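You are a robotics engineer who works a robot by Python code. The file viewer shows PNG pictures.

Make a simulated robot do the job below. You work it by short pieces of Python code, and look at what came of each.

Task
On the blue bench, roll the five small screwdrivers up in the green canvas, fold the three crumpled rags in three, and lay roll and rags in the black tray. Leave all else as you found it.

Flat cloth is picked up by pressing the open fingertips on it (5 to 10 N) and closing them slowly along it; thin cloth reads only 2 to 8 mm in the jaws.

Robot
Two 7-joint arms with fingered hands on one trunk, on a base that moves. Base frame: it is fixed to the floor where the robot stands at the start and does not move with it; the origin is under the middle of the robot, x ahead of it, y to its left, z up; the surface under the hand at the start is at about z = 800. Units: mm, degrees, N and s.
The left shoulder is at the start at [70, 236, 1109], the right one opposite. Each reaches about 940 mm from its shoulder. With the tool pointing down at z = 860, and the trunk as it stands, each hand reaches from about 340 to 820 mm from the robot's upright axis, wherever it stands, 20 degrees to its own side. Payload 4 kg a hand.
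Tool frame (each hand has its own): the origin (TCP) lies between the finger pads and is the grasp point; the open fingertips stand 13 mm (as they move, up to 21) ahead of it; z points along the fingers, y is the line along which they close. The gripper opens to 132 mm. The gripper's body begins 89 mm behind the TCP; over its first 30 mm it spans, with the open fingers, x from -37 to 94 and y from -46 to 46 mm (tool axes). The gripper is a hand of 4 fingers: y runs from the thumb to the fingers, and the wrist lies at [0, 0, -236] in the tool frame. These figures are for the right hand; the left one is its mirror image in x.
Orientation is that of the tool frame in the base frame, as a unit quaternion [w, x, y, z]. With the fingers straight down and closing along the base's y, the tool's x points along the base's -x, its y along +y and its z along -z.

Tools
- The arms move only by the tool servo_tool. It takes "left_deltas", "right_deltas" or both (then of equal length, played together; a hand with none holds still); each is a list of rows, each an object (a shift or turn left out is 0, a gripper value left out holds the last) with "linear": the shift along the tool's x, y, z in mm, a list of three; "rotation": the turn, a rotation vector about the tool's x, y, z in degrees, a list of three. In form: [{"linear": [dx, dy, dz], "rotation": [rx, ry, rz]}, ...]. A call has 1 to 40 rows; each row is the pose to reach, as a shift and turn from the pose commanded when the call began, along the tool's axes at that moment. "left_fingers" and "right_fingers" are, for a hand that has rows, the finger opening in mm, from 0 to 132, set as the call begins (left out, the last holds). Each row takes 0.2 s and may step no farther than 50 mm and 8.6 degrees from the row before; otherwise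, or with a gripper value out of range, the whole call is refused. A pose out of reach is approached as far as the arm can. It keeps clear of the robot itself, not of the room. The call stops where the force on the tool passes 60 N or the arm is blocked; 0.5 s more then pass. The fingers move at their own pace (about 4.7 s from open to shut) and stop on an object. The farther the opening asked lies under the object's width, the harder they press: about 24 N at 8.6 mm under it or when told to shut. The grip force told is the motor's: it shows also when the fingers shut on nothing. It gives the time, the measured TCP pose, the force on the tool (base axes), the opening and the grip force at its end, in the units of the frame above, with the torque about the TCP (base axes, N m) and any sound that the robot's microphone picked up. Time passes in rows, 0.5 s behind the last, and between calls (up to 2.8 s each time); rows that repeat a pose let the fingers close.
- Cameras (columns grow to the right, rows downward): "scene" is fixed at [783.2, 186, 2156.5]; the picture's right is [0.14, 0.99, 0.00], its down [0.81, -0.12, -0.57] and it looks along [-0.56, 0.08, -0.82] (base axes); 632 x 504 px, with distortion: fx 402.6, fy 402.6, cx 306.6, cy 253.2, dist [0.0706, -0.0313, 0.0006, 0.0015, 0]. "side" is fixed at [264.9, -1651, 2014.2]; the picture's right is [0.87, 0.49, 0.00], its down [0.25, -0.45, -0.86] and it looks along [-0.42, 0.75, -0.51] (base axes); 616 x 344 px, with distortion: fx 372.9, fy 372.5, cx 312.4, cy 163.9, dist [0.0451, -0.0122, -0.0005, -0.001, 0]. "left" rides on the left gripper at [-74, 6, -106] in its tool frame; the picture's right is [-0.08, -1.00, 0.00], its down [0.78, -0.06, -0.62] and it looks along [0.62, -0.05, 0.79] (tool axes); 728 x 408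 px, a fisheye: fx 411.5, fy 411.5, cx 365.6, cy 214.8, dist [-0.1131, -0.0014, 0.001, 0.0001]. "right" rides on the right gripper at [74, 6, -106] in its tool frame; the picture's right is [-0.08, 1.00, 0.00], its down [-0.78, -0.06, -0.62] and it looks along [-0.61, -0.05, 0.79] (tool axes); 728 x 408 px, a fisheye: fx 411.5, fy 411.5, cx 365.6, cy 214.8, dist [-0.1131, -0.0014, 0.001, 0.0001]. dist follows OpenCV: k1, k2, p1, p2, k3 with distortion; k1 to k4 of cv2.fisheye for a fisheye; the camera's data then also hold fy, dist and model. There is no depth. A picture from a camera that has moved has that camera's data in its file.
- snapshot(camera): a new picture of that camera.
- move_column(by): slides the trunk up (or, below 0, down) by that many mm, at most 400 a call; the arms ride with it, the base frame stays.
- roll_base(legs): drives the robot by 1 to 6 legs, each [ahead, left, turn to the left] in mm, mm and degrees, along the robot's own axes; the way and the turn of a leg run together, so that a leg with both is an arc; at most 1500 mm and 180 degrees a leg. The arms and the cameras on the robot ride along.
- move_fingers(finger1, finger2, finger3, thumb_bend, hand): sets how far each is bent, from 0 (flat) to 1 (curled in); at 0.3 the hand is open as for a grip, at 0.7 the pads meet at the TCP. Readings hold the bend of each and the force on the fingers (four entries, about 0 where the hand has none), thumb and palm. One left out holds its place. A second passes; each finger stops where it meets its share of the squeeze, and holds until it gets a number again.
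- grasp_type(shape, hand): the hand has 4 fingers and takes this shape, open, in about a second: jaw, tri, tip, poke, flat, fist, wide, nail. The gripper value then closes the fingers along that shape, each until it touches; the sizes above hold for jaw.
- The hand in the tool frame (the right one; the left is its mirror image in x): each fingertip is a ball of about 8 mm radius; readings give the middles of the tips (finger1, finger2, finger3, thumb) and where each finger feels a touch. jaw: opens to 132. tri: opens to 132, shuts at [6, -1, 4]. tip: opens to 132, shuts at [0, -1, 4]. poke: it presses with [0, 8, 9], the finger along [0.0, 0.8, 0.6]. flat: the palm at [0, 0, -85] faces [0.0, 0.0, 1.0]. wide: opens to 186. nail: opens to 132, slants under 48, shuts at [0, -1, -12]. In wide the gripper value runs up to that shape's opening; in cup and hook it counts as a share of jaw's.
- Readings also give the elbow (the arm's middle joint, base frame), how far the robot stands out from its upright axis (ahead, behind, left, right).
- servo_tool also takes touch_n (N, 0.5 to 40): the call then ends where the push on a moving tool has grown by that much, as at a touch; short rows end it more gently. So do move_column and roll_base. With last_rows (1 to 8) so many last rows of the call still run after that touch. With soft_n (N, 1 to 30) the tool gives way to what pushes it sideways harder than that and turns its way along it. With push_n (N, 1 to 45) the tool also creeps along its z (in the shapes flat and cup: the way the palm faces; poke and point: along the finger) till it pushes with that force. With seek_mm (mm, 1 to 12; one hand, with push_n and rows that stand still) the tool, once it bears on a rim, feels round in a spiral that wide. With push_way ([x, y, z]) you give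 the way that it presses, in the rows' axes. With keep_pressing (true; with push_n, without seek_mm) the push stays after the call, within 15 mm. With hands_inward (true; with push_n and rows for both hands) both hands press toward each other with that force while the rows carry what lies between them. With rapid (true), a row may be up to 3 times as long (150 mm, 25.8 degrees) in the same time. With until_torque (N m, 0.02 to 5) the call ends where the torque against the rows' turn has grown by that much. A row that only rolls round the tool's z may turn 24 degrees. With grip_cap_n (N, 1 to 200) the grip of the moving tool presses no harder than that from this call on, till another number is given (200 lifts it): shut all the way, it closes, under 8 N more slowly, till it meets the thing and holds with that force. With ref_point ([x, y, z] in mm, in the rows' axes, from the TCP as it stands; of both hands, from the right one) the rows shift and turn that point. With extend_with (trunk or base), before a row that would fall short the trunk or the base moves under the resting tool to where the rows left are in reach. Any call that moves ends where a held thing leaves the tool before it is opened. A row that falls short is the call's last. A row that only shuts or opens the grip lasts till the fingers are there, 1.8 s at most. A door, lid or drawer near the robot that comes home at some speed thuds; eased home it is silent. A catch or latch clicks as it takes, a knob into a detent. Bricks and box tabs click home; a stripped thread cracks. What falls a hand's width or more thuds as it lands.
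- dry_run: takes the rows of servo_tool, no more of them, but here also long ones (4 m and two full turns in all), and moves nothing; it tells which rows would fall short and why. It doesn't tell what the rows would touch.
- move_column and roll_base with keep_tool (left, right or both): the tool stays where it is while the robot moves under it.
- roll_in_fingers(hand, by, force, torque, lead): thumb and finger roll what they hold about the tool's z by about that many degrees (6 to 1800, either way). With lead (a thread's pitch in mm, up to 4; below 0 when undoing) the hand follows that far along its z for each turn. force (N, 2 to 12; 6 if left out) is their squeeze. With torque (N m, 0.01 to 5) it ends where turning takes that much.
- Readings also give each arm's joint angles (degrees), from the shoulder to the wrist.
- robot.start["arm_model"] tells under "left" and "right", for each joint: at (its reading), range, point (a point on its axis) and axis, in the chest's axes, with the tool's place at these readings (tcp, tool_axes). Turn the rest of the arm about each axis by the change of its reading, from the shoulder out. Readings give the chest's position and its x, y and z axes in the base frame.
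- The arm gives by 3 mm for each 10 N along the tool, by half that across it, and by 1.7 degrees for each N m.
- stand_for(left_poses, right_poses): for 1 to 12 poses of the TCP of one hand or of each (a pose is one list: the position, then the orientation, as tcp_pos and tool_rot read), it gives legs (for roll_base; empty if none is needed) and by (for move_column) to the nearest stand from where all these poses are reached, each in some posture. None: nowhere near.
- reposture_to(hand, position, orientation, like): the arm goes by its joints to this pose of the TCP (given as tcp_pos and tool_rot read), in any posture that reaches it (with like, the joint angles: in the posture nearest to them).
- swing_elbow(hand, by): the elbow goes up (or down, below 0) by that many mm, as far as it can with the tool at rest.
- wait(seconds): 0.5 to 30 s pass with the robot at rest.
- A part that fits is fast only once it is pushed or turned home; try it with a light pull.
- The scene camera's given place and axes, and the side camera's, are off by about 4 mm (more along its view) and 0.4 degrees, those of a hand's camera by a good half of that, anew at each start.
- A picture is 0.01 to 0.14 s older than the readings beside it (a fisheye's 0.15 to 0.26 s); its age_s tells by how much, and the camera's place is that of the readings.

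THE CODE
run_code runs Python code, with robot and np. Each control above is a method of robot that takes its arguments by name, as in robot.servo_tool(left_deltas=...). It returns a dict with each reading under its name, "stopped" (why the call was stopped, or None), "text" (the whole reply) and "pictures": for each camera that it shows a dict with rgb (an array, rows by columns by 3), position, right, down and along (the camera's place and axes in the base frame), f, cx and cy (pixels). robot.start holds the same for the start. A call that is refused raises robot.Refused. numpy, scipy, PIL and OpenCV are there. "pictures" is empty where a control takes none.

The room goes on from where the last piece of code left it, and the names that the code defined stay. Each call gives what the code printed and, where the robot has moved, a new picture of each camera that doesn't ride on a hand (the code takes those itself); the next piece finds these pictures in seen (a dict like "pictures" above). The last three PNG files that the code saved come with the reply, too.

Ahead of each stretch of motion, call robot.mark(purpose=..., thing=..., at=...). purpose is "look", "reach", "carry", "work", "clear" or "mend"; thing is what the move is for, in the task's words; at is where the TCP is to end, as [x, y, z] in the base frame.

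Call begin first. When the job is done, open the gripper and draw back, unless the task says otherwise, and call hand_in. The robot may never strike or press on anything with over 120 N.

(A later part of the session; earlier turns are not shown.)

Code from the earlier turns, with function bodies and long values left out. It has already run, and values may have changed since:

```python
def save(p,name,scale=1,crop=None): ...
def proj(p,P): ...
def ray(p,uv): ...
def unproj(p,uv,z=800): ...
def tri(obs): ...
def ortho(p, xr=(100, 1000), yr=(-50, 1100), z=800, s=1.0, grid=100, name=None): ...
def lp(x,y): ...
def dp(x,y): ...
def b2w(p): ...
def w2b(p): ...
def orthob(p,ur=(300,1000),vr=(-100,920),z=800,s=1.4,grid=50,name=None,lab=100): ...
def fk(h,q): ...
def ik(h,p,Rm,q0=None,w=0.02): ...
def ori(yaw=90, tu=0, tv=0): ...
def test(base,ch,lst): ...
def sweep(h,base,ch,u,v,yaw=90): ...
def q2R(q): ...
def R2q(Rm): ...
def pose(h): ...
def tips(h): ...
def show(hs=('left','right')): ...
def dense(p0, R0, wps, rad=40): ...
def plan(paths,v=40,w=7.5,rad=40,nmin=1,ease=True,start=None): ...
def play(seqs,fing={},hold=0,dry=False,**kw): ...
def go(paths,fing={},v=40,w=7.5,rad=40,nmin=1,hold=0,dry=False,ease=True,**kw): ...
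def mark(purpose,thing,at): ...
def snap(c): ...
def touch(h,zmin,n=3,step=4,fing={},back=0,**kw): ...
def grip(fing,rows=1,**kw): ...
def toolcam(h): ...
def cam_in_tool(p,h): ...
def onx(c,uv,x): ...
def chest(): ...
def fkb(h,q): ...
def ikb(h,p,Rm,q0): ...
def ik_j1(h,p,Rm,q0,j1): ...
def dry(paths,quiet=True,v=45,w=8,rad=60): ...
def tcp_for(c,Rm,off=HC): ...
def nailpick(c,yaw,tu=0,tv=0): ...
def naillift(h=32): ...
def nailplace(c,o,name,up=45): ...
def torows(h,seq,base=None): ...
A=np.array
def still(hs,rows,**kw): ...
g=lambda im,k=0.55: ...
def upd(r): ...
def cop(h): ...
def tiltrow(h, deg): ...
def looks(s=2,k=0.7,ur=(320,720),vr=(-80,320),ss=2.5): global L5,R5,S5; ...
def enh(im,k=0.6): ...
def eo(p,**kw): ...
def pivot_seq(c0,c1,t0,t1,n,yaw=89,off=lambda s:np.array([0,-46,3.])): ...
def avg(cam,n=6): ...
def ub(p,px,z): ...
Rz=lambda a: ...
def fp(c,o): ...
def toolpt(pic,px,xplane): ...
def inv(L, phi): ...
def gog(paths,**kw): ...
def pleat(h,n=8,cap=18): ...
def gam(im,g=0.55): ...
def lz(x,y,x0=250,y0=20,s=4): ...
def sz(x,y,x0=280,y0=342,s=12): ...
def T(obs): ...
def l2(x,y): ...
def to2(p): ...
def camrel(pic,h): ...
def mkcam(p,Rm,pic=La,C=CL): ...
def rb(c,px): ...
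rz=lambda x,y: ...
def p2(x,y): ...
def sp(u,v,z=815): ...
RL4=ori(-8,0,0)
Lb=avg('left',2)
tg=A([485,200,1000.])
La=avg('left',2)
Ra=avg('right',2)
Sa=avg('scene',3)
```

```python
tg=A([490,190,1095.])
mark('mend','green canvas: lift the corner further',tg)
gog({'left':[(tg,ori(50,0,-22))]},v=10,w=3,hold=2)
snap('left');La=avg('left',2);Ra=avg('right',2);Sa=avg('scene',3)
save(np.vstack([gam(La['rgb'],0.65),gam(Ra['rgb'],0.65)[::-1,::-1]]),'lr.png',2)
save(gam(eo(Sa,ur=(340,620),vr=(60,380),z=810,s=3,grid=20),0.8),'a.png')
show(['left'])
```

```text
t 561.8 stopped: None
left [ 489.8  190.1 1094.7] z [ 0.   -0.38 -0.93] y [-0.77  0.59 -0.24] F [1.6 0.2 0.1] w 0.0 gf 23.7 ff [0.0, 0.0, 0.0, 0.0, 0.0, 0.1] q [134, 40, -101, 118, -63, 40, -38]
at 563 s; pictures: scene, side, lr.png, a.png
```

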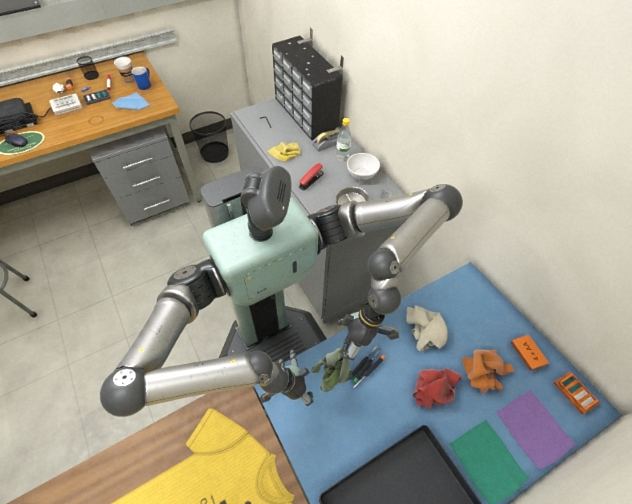

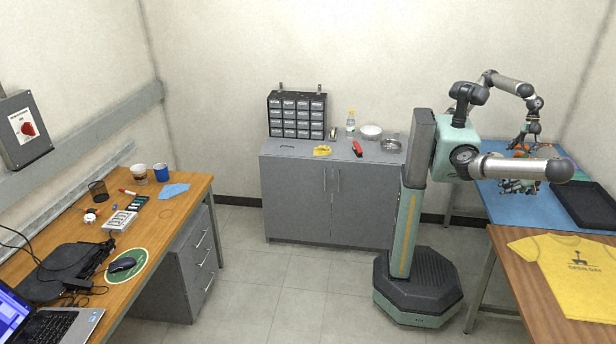

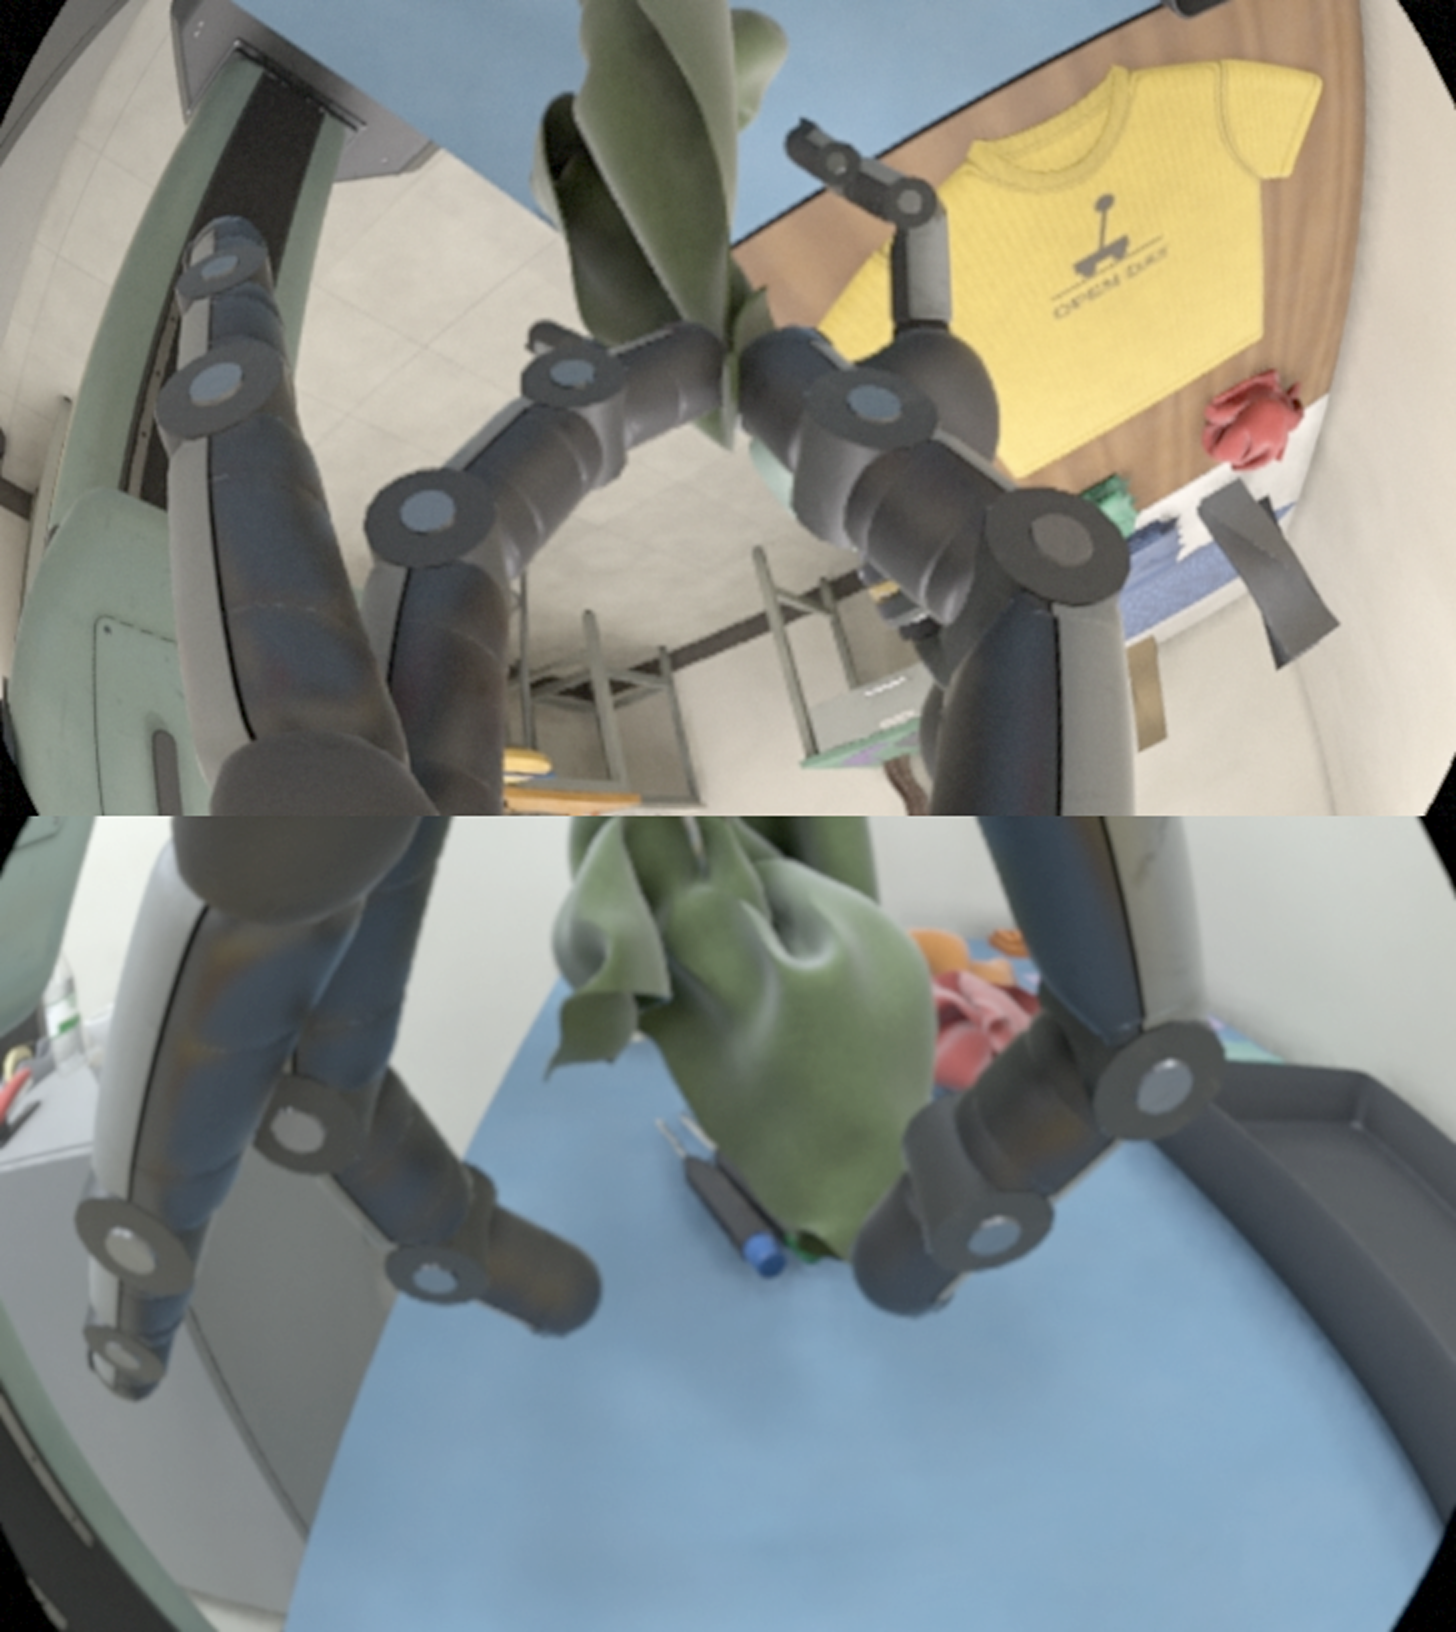

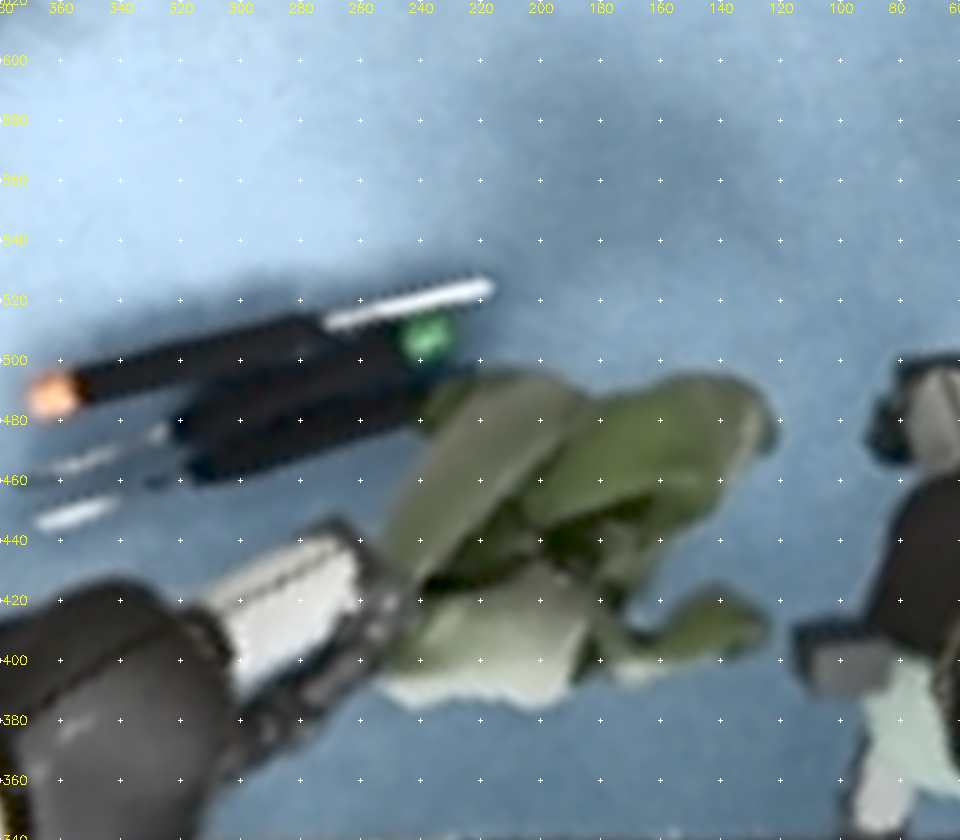

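```python
pV=A([510,25,885.]); RV=Rz(5)@ori(90,0,55)
tg=A([505,190,1120.])
mark('mend','screwdrivers: reach for the handles under the hanging canvas',pV)
gog({'left':[(tg,ori(35,0,-22))],'right':[(pV,RV)]},v=12,w=5,hold=3)
snap('right');Ra=avg('right',3);Sa=avg('scene',3);Da=avg('side',4)
save(gam(Ra['rgb'],0.6)[::-1,::-1],'r.png',2)
p=proj(Da,b2w(A([500,180,950.])));x,y=np.round(A(p).ravel()[:2]).astype(int)
save(gam(Da['rgb'][y-35:y+30,x-30:x+30],0.7),'d.png',12);print(x-30,y-35)
save(gam(eo(Sa,ur=(340,620),vr=(60,380),z=810,s=3,grid=20),0.8),'a.png')
show(['left','right'])
```

```text
493 139
t 565.2 stopped: None
left [ 504.6  189.3 1120.7] z [-0.   -0.38 -0.93] y [-0.57  0.76 -0.31] F [ 0.8 -0.2  0.3] w 0.0 gf 24.2 ff [0.1, 0.0, 0.0, 0.0, 0.0, 0.1] q [137, 38, -102, 112, -64, 44, -56]
right [510.1  24.3 885.9] z [-0.07  0.82 -0.57] y [-1.   -0.09 -0.01] F [-1.  -1.3  1.5] w 38.8 gf 0.0 ff [0.0, 0.1, 0.0, 0.0, 0.0, 0.1] q [102, 64, -119, 117, -27, 32, -32]
at 566 s; pictures: scene, side, r.png, d.png, a.png
```

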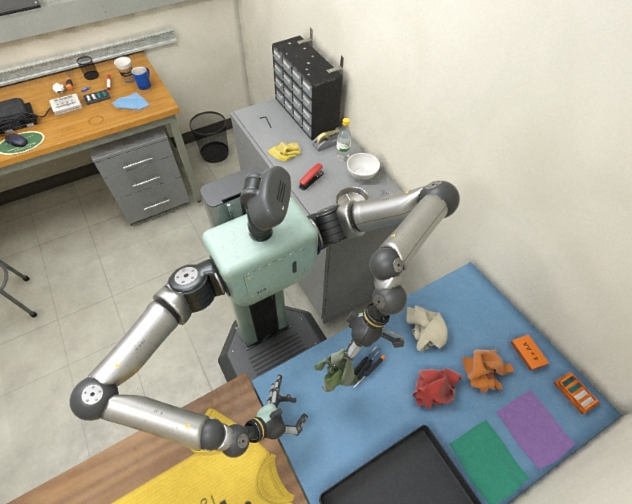

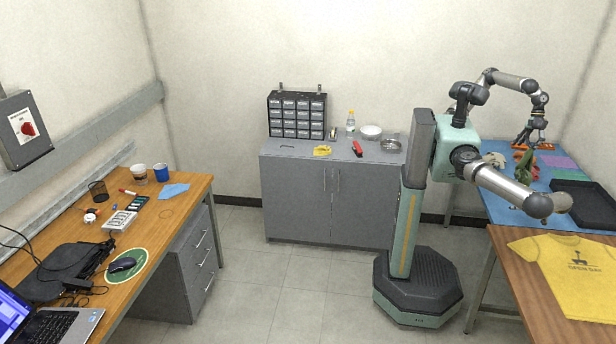

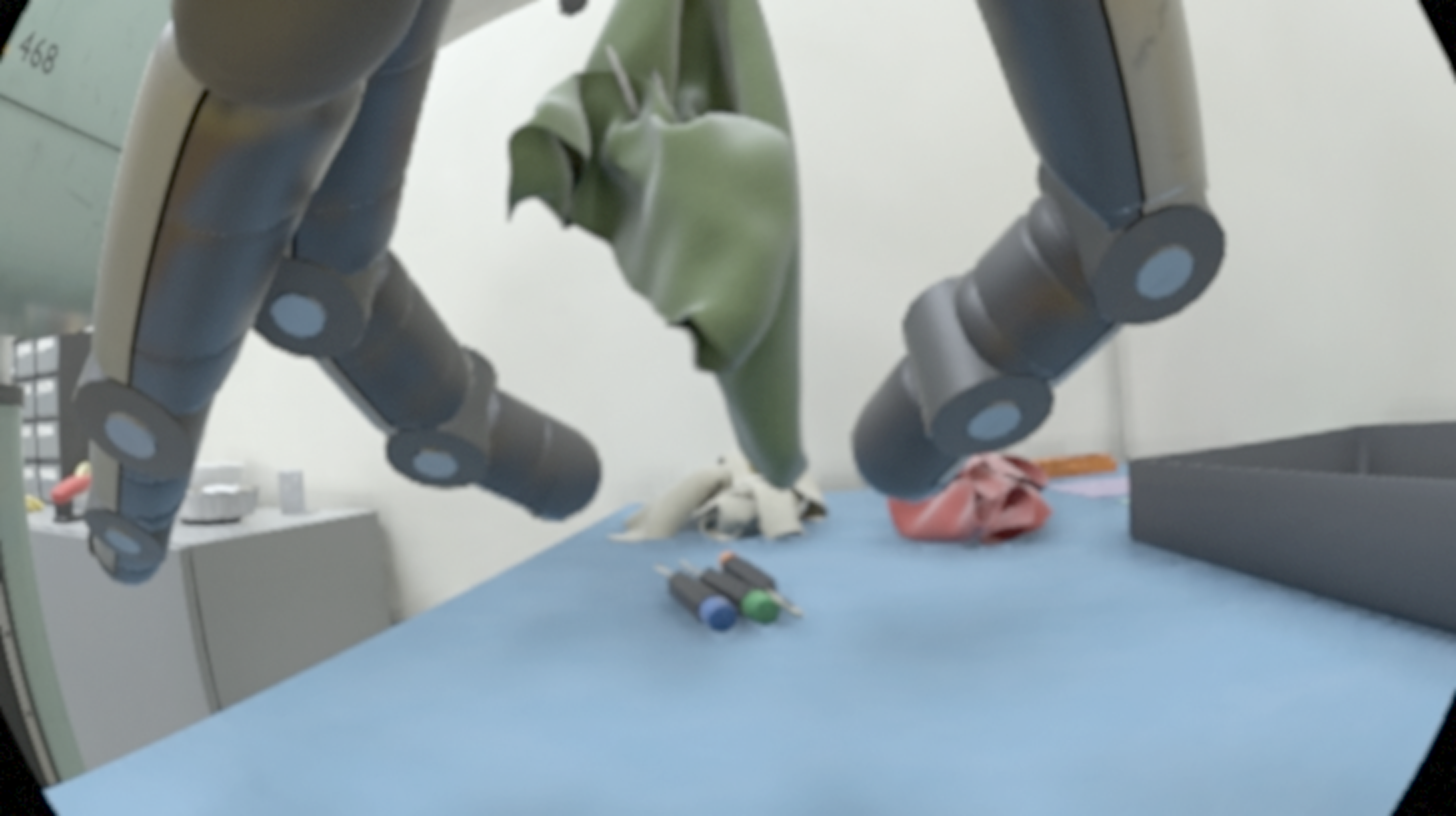

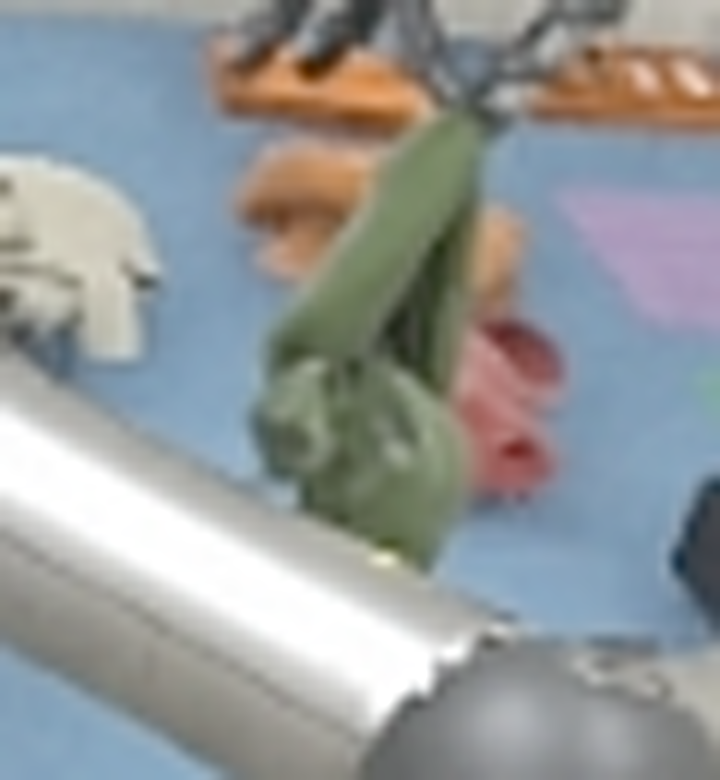

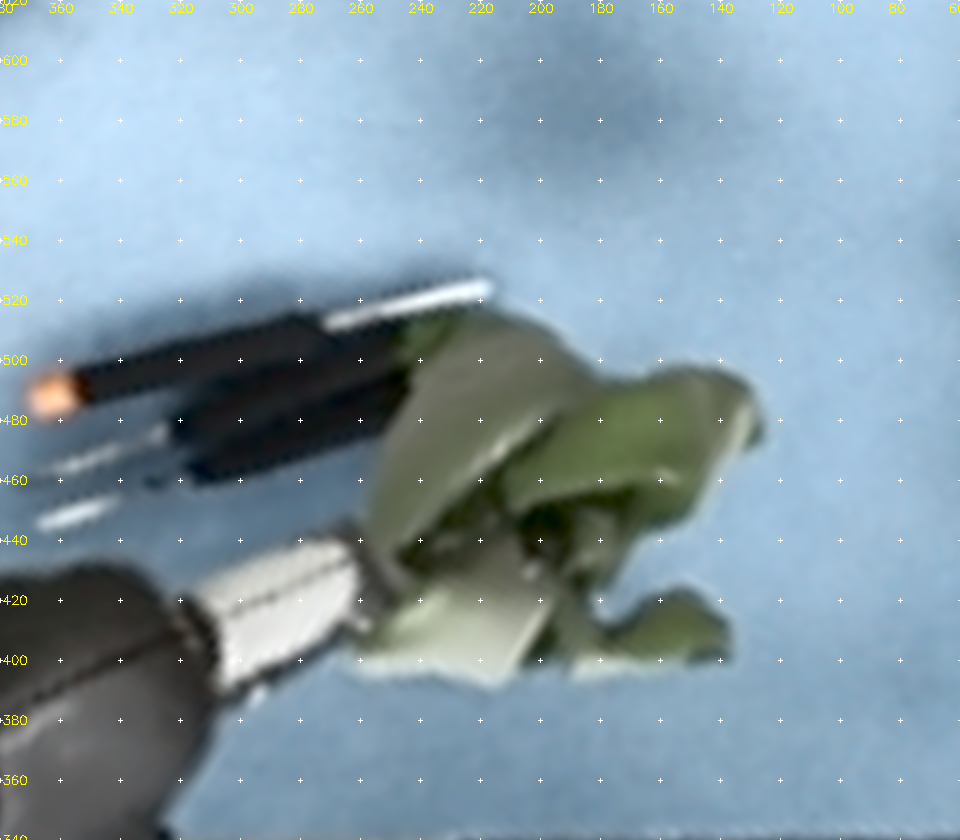

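```python
tg=A([520,200,1110.])
mark('mend','green canvas: turn its free edge toward the right hand',tg)
gog({'left':[(A([510,195,1115.]),ori(100,0,-14)),(tg,ori(170,0,-6))]},v=12,w=6,hold=4)
snap('right');Rb=Ra;Ra=avg('right',3);Sa=avg('scene',3);La=avg('left',2)
save(gam(Ra['rgb'],0.6)[::-1,::-1],'r.png',2)
save(gam(La['rgb'],0.6),'l.png',1)
save(gam(eo(Sa,ur=(340,620),vr=(60,380),z=810,s=3,grid=20),0.8),'a.png')
show(['left','right'])
```

```text
t 572.2 stopped: None
left [ 520.4  200.6 1109.4] z [ 0.   -0.1  -0.99] y [-0.17 -0.98  0.1 ] F [ 0.   0.9 -0.8] w 0.0 gf 23.8 ff [0.1, 0.0, 0.0, 0.0, 0.0, 0.0] q [143, 23, -112, 104, -72, 48, 72]
right [510.3  24.1 885.4] z [-0.07  0.82 -0.57] y [-1.   -0.09 -0.01] F [-1.  -1.7  1.9] w 38.8 gf 0.0 ff [0.0, 0.1, 0.1, 0.1, 0.0, 0.0] q [102, 64, -119, 117, -27, 32, -32]
at 573 s; pictures: scene, side, r.png, l.png, a.png
```

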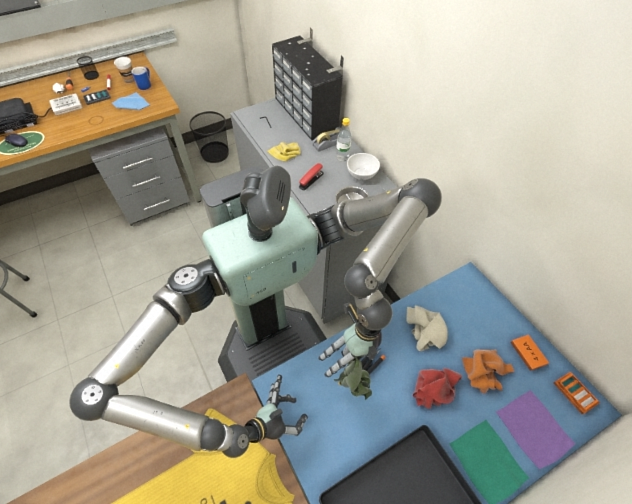

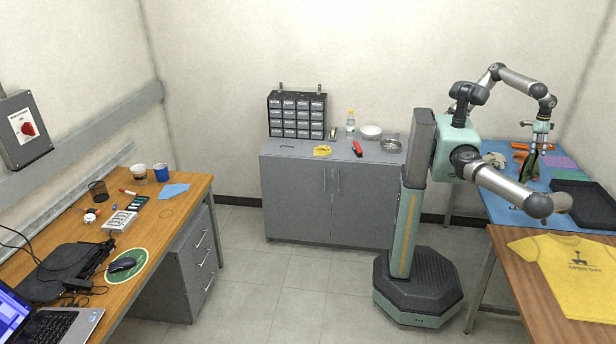

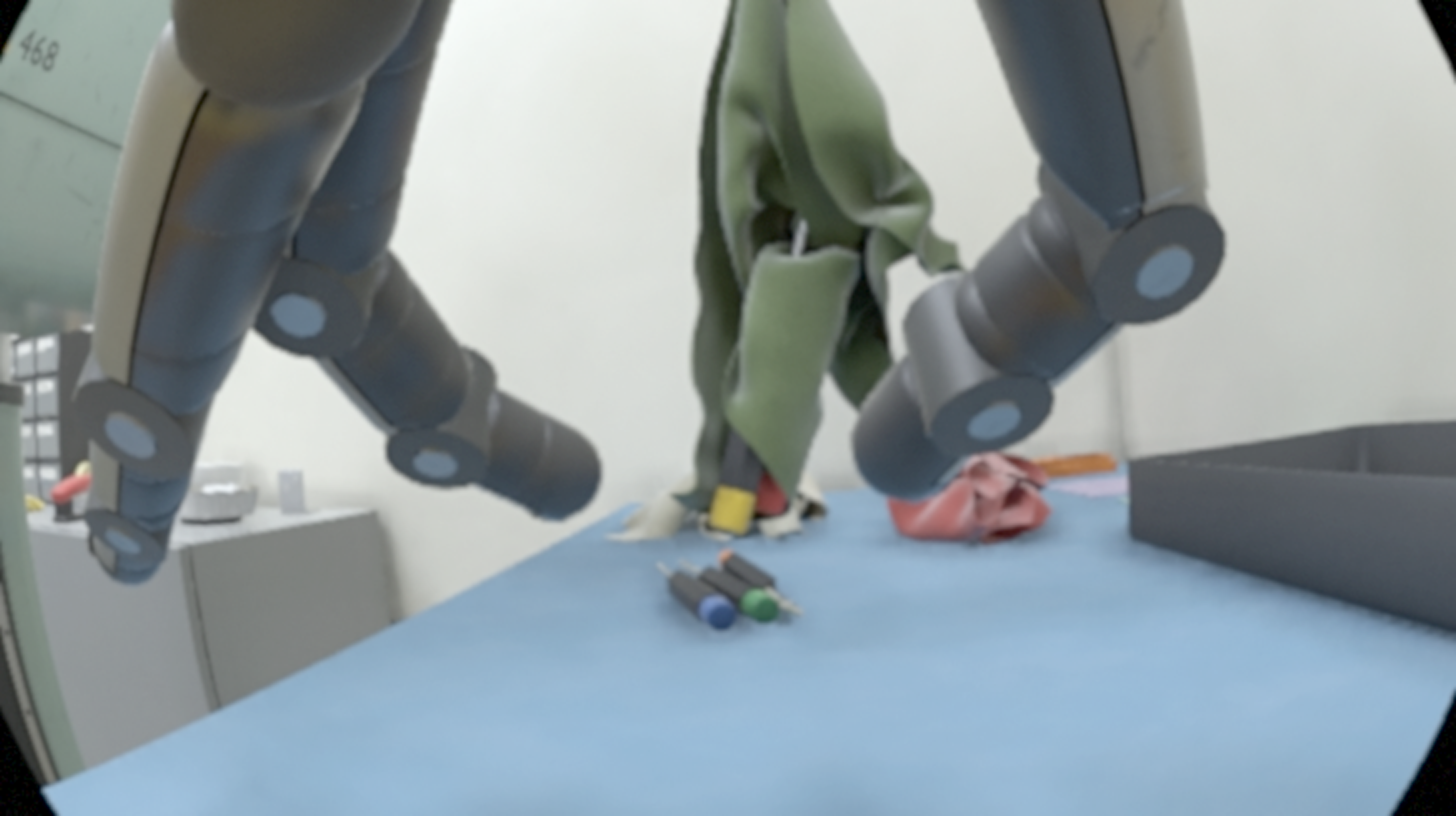

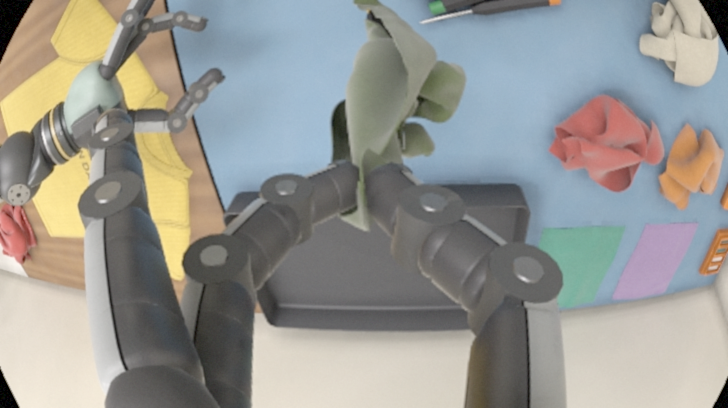

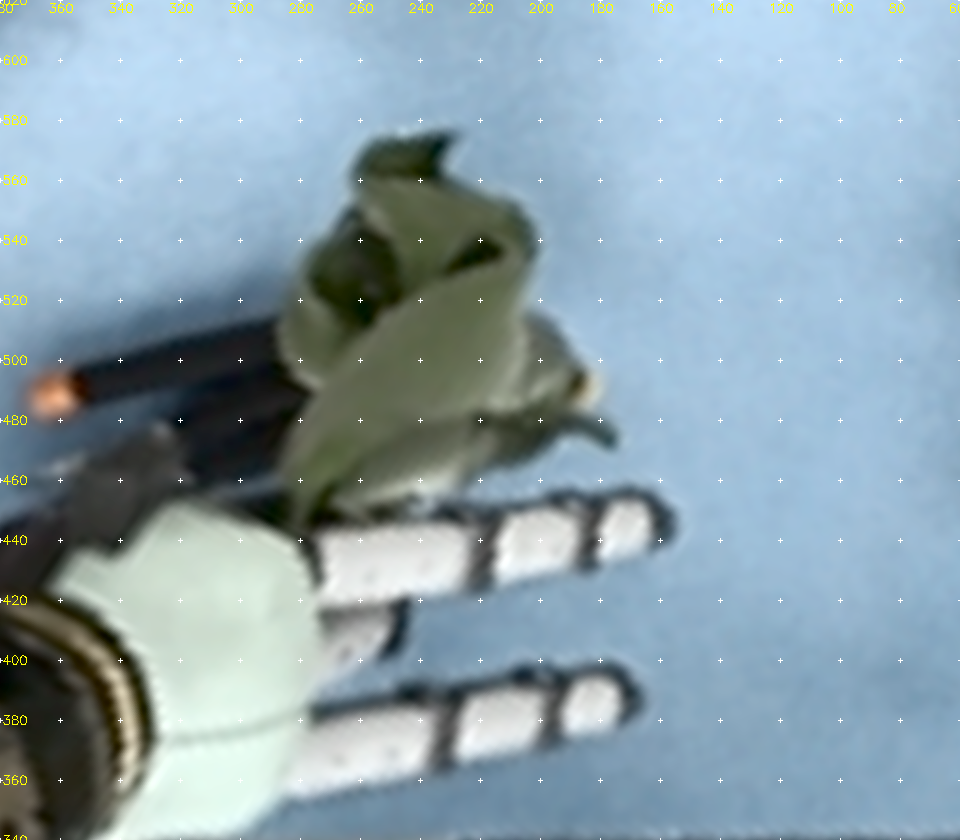

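```python
Ra=avg('right',6);Sa=avg('scene',8);Da=avg('side',6)
Ri=Ra['rgb'][::-1,::-1]
save(gam(Ri[90:290,310:450],0.6),'r.png',7)
save(gam(eo(Sa,ur=(440,560),vr=(140,260),z=845,s=7,grid=20),0.8),'a.png')
p=proj(Da,b2w(A([500,180,880.])));x,y=np.round(A(p).ravel()[:2]).astype(int)
save(gam(Da['rgb'][y-35:y+20,x-25:x+25],0.7),'d.png',14);print(x-25,y-35)
print('yellow cap',T([(Ra,l2(732,510)),(Sa,sp(492,184,810))]))
```

```text
494 150
yellow cap (array([503.7, 173.7, 856.9]), ([array([1.4, 0.2]), array([0.2, 0.3])],))
at 578 s; pictures: r.png, a.png, d.png
```

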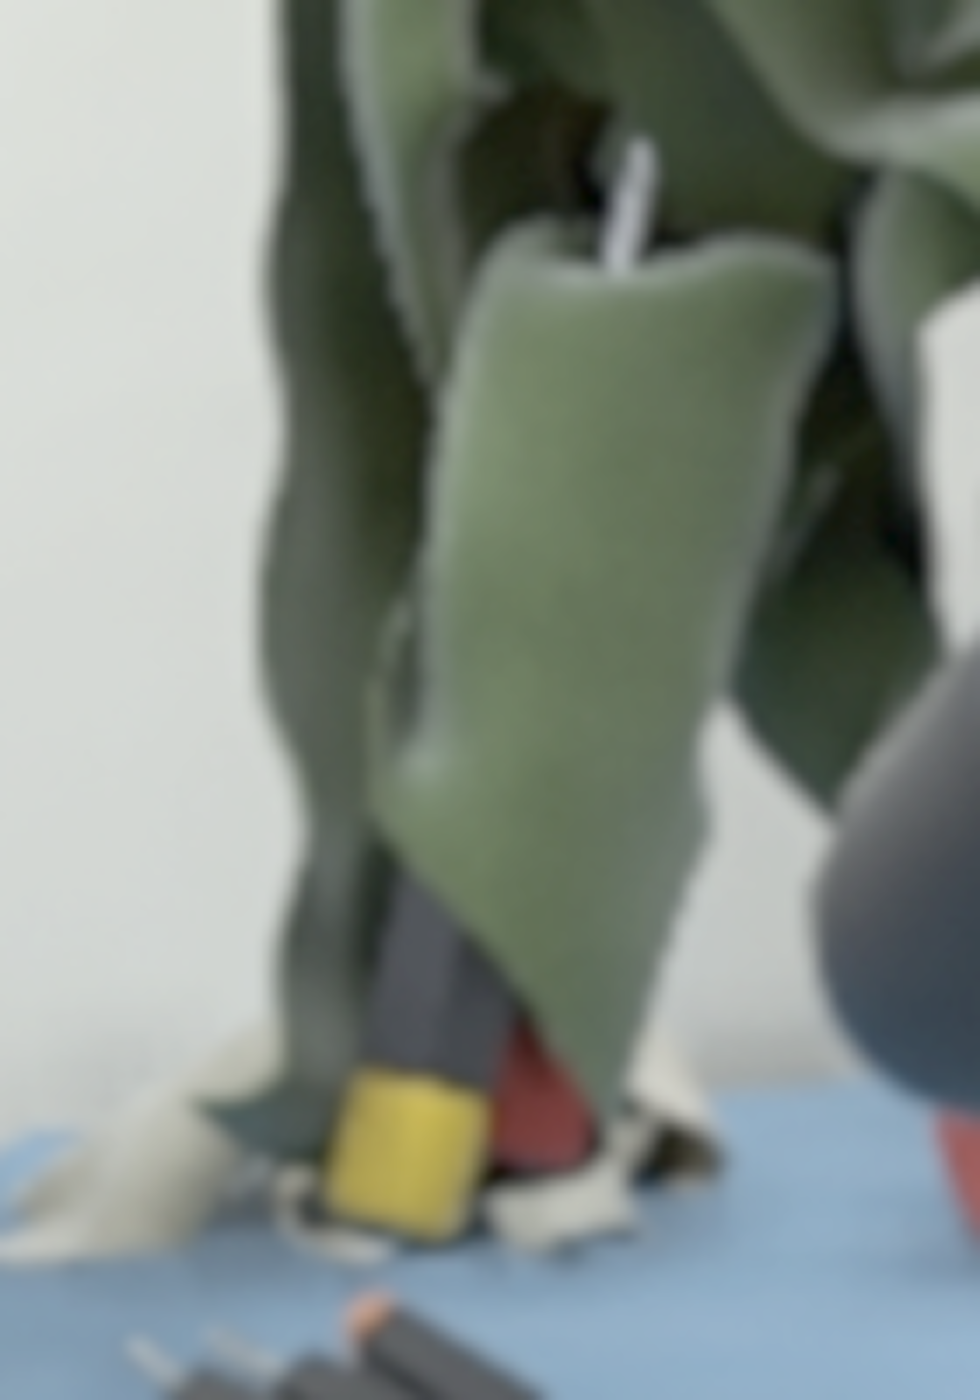

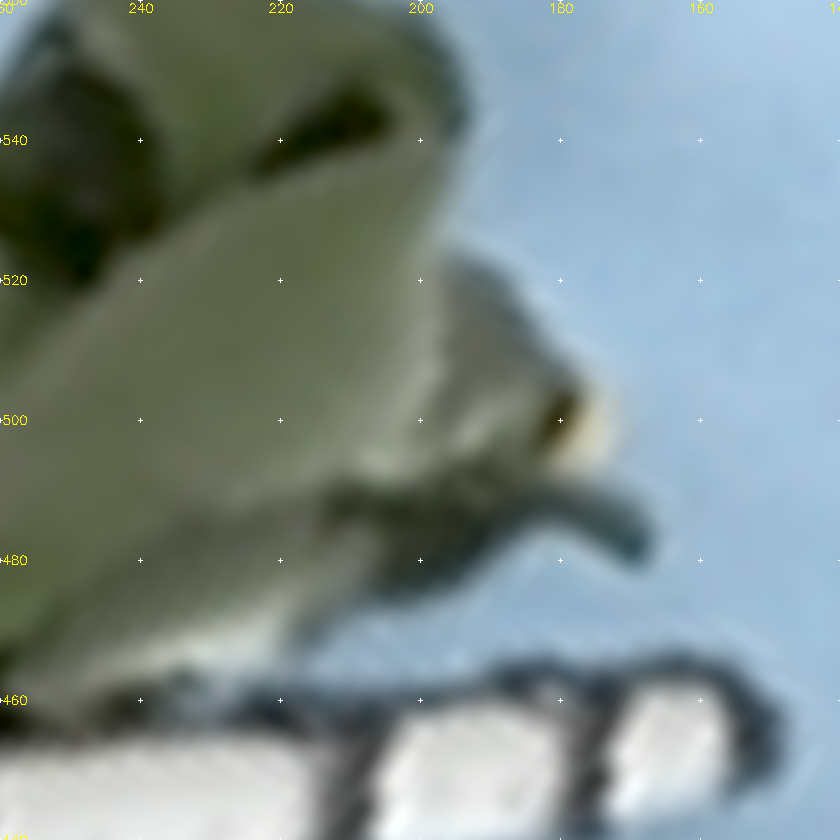

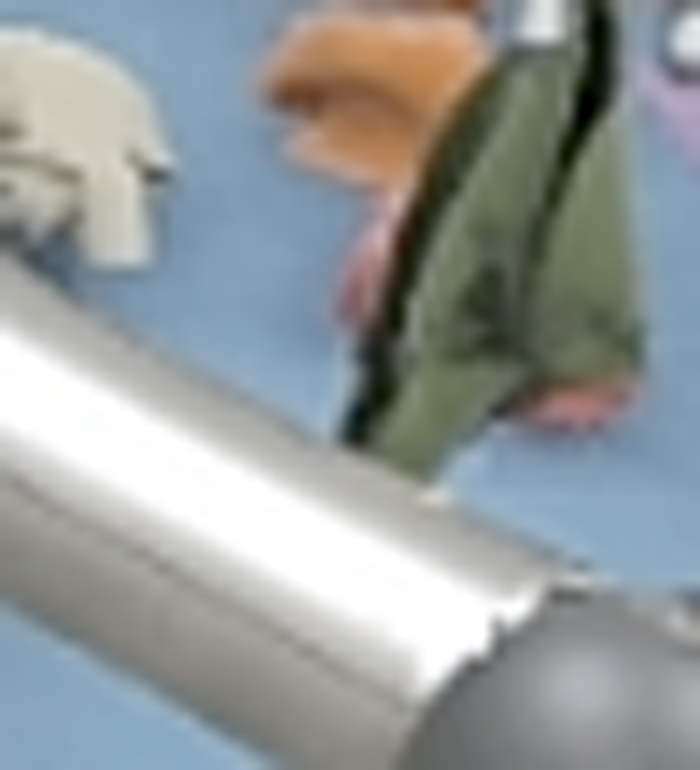

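```python
pV=A([508,130,859.])
mark('mend','yellow screwdriver: take its handle end to pull it out',A([503,180,856.]))
gog({'right':[(pV,RV)]},fing={'right':26},v=22,w=5,hold=1)
snap('right');Rb=Ra;Ra=avg('right',4)
save(gam(Ra['rgb'],0.6)[::-1,::-1],'r.png',2)
show(['right']);print(tips('right'))
```

```text
t 579.9 stopped: None
right [507.8 130.6 858.4] z [-0.08  0.82 -0.57] y [-1.   -0.09  0.01] F [-1.3 -1.4  2.1] w 24.3 gf 0.0 ff [0.0, 0.0, 0.1, 0.1, 0.0, 0.0] q [94, 49, -116, 116, -19, 20, -24]
[[407.9110724   97.78279744 846.59093444]
 [486.47817302 132.93349397 855.18041838]
 [407.49478268 125.31862203 884.12325474]
 [529.15484499 136.27348494 855.71532947]]
at 580 s; pictures: scene, side, r.png
```

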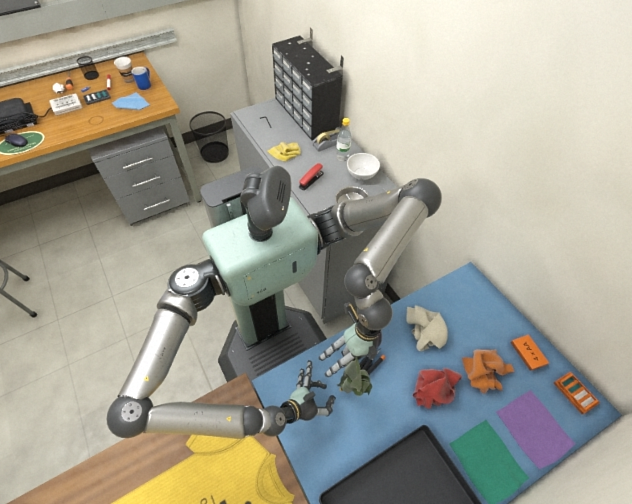

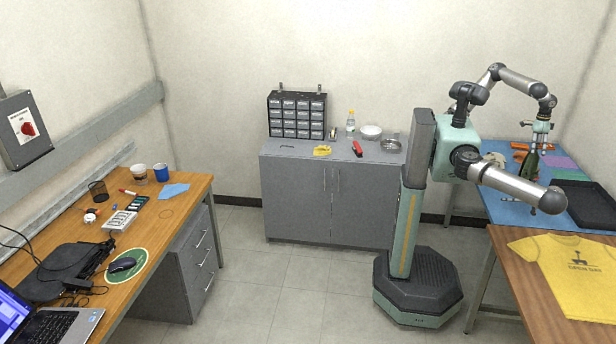

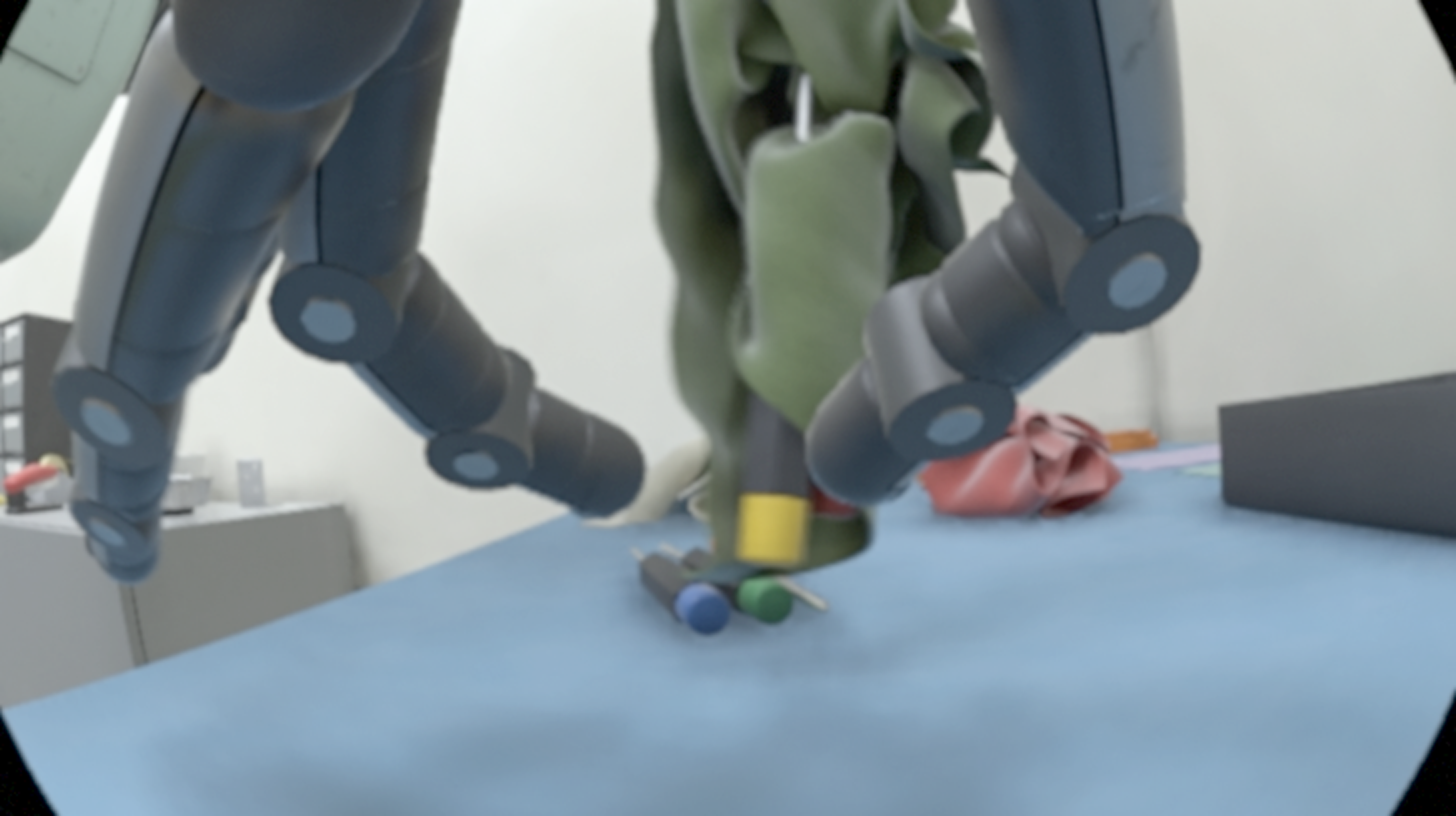

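```python
Rc=Ra;Ra=avg('right',4);Sa=avg('scene',6)
save(gam(Ra['rgb'],0.6)[::-1,::-1][20:340,270:500],'r.png',4)
save(gam(eo(Sa,ur=(440,560),vr=(120,260),z=850,s=6,grid=20),0.8),'a.png')
```

```text
at 584 s; pictures: r.png, a.png
```

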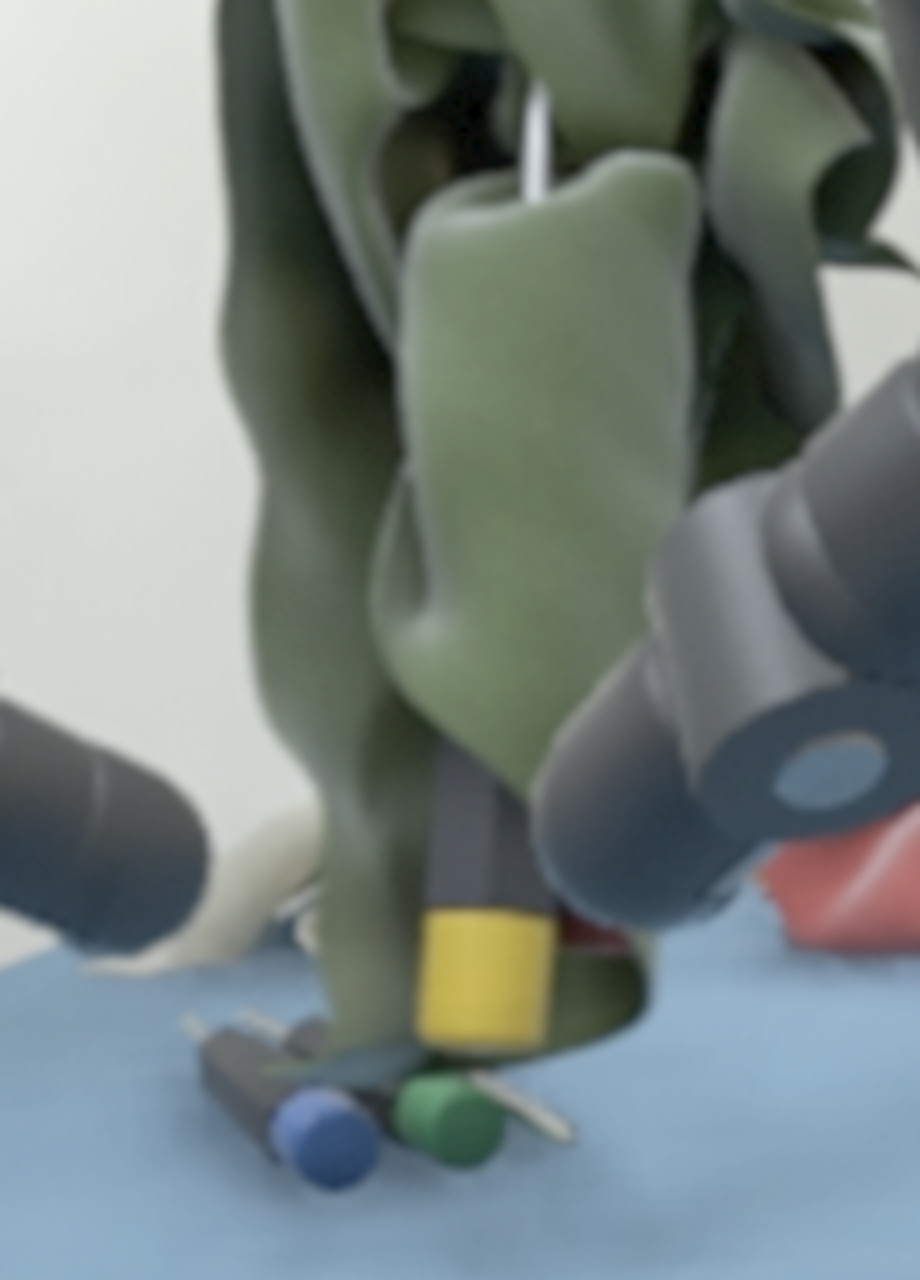

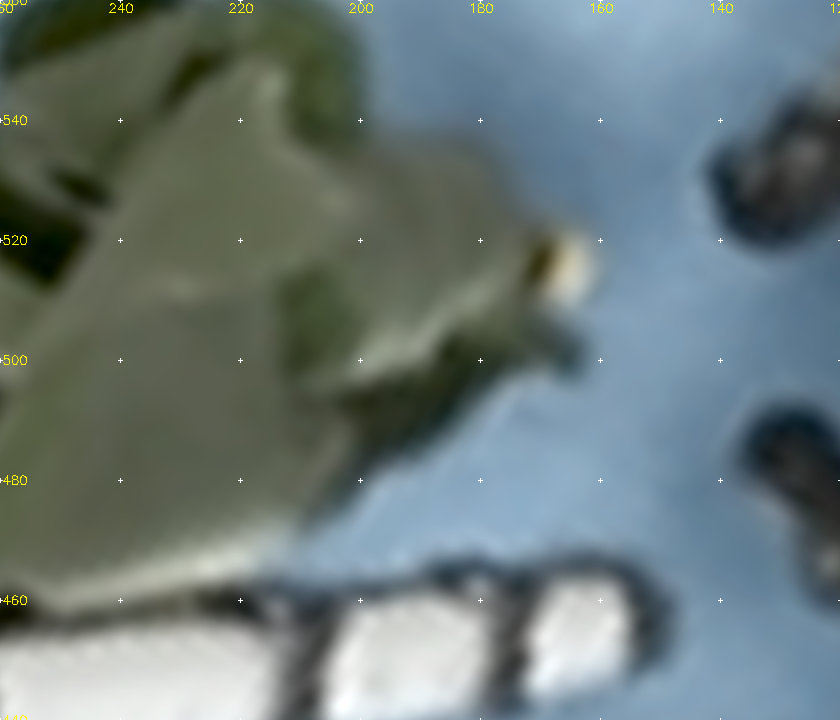

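```python
rz=lambda x,y: lz(x,y,270,20,4)
for nm,px in [('cap',(485,980)),('junction',(488,910)),('shaft',(537,150)),('edge',(325,900))]:
    o,d=rb(Ra,rz(*px));print(nm,[np.round(o+d*(v-o[1])/d[1],1).tolist() for v in (165,173,181,200)])
o,d=rb(Ra,rz(488,905)); c=o+d*(173-o[1])/d[1]
tg=tcp_for(c,RV,A([0,0,4.])); print(tg)
mark('mend','yellow screwdriver: pinch its handle end',tg)
gog({'right':[(tg-A([-2,22,0]),RV),(tg,RV)]},fing={'right':21},v=6,w=5,rad=8)
snap('right');Rc=avg('right',1)
grip({'right':0},rows=2,grip_cap_n=14)
snap('right');Ra=avg('right',2)
save(np.vstack([gam(Rc['rgb'],0.6)[::-1,::-1][60:330,200:560],gam(Ra['rgb'],0.6)[::-1,::-1][60:330,200:560]]),'r.png',3)
show(['left','right']);print(tips('right'))
```

```text
cap [[516.3, 165.0, 837.5], [516.4, 173.0, 836.5], [516.6, 181.0, 835.5], [516.9, 200.0, 833.1]]
junction [[517.0, 165.0, 844.5], [517.2, 173.0, 843.8], [517.4, 181.0, 843.2], [517.8, 200.0, 841.6]]
shaft [[528.4, 165.0, 923.3], [529.2, 173.0, 926.5], [529.9, 181.0, 929.7], [531.7, 200.0, 937.3]]
edge [[500.9, 165.0, 846.6], [500.3, 173.0, 846.0], [499.7, 181.0, 845.5], [498.3, 200.0, 844.1]]
[517.52667606 169.73586031 846.66531925]
t 588.8 stopped: None
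left [ 520.5  200.9 1109.7] z [ 0.   -0.1  -0.99] y [-0.17 -0.98  0.1 ] F [ 0.2  1.2 -0.7] w 0.0 gf 24.2 ff [0.0, 0.0, 0.1, 0.0, 0.0, 0.0] q [143, 23, -112, 104, -72, 48, 72]
right [517.6 168.6 847. ] z [-0.07  0.82 -0.57] y [-1.   -0.08 -0.  ] F [-0.9 -1.6  1.8] w 0.0 gf 13.9 ff [0.0, 0.0, 0.1, 0.0, 0.1, 0.0] q [93, 42, -116, 113, -17, 16, -22]
[[419.66978319 139.40187254 833.72594809]
 [509.17609769 173.63365604 842.8968075 ]
 [418.37516417 166.20385464 870.73632118]
 [523.97105877 173.06959359 844.38373738]]
at 589 s; pictures: scene, side, r.png
```

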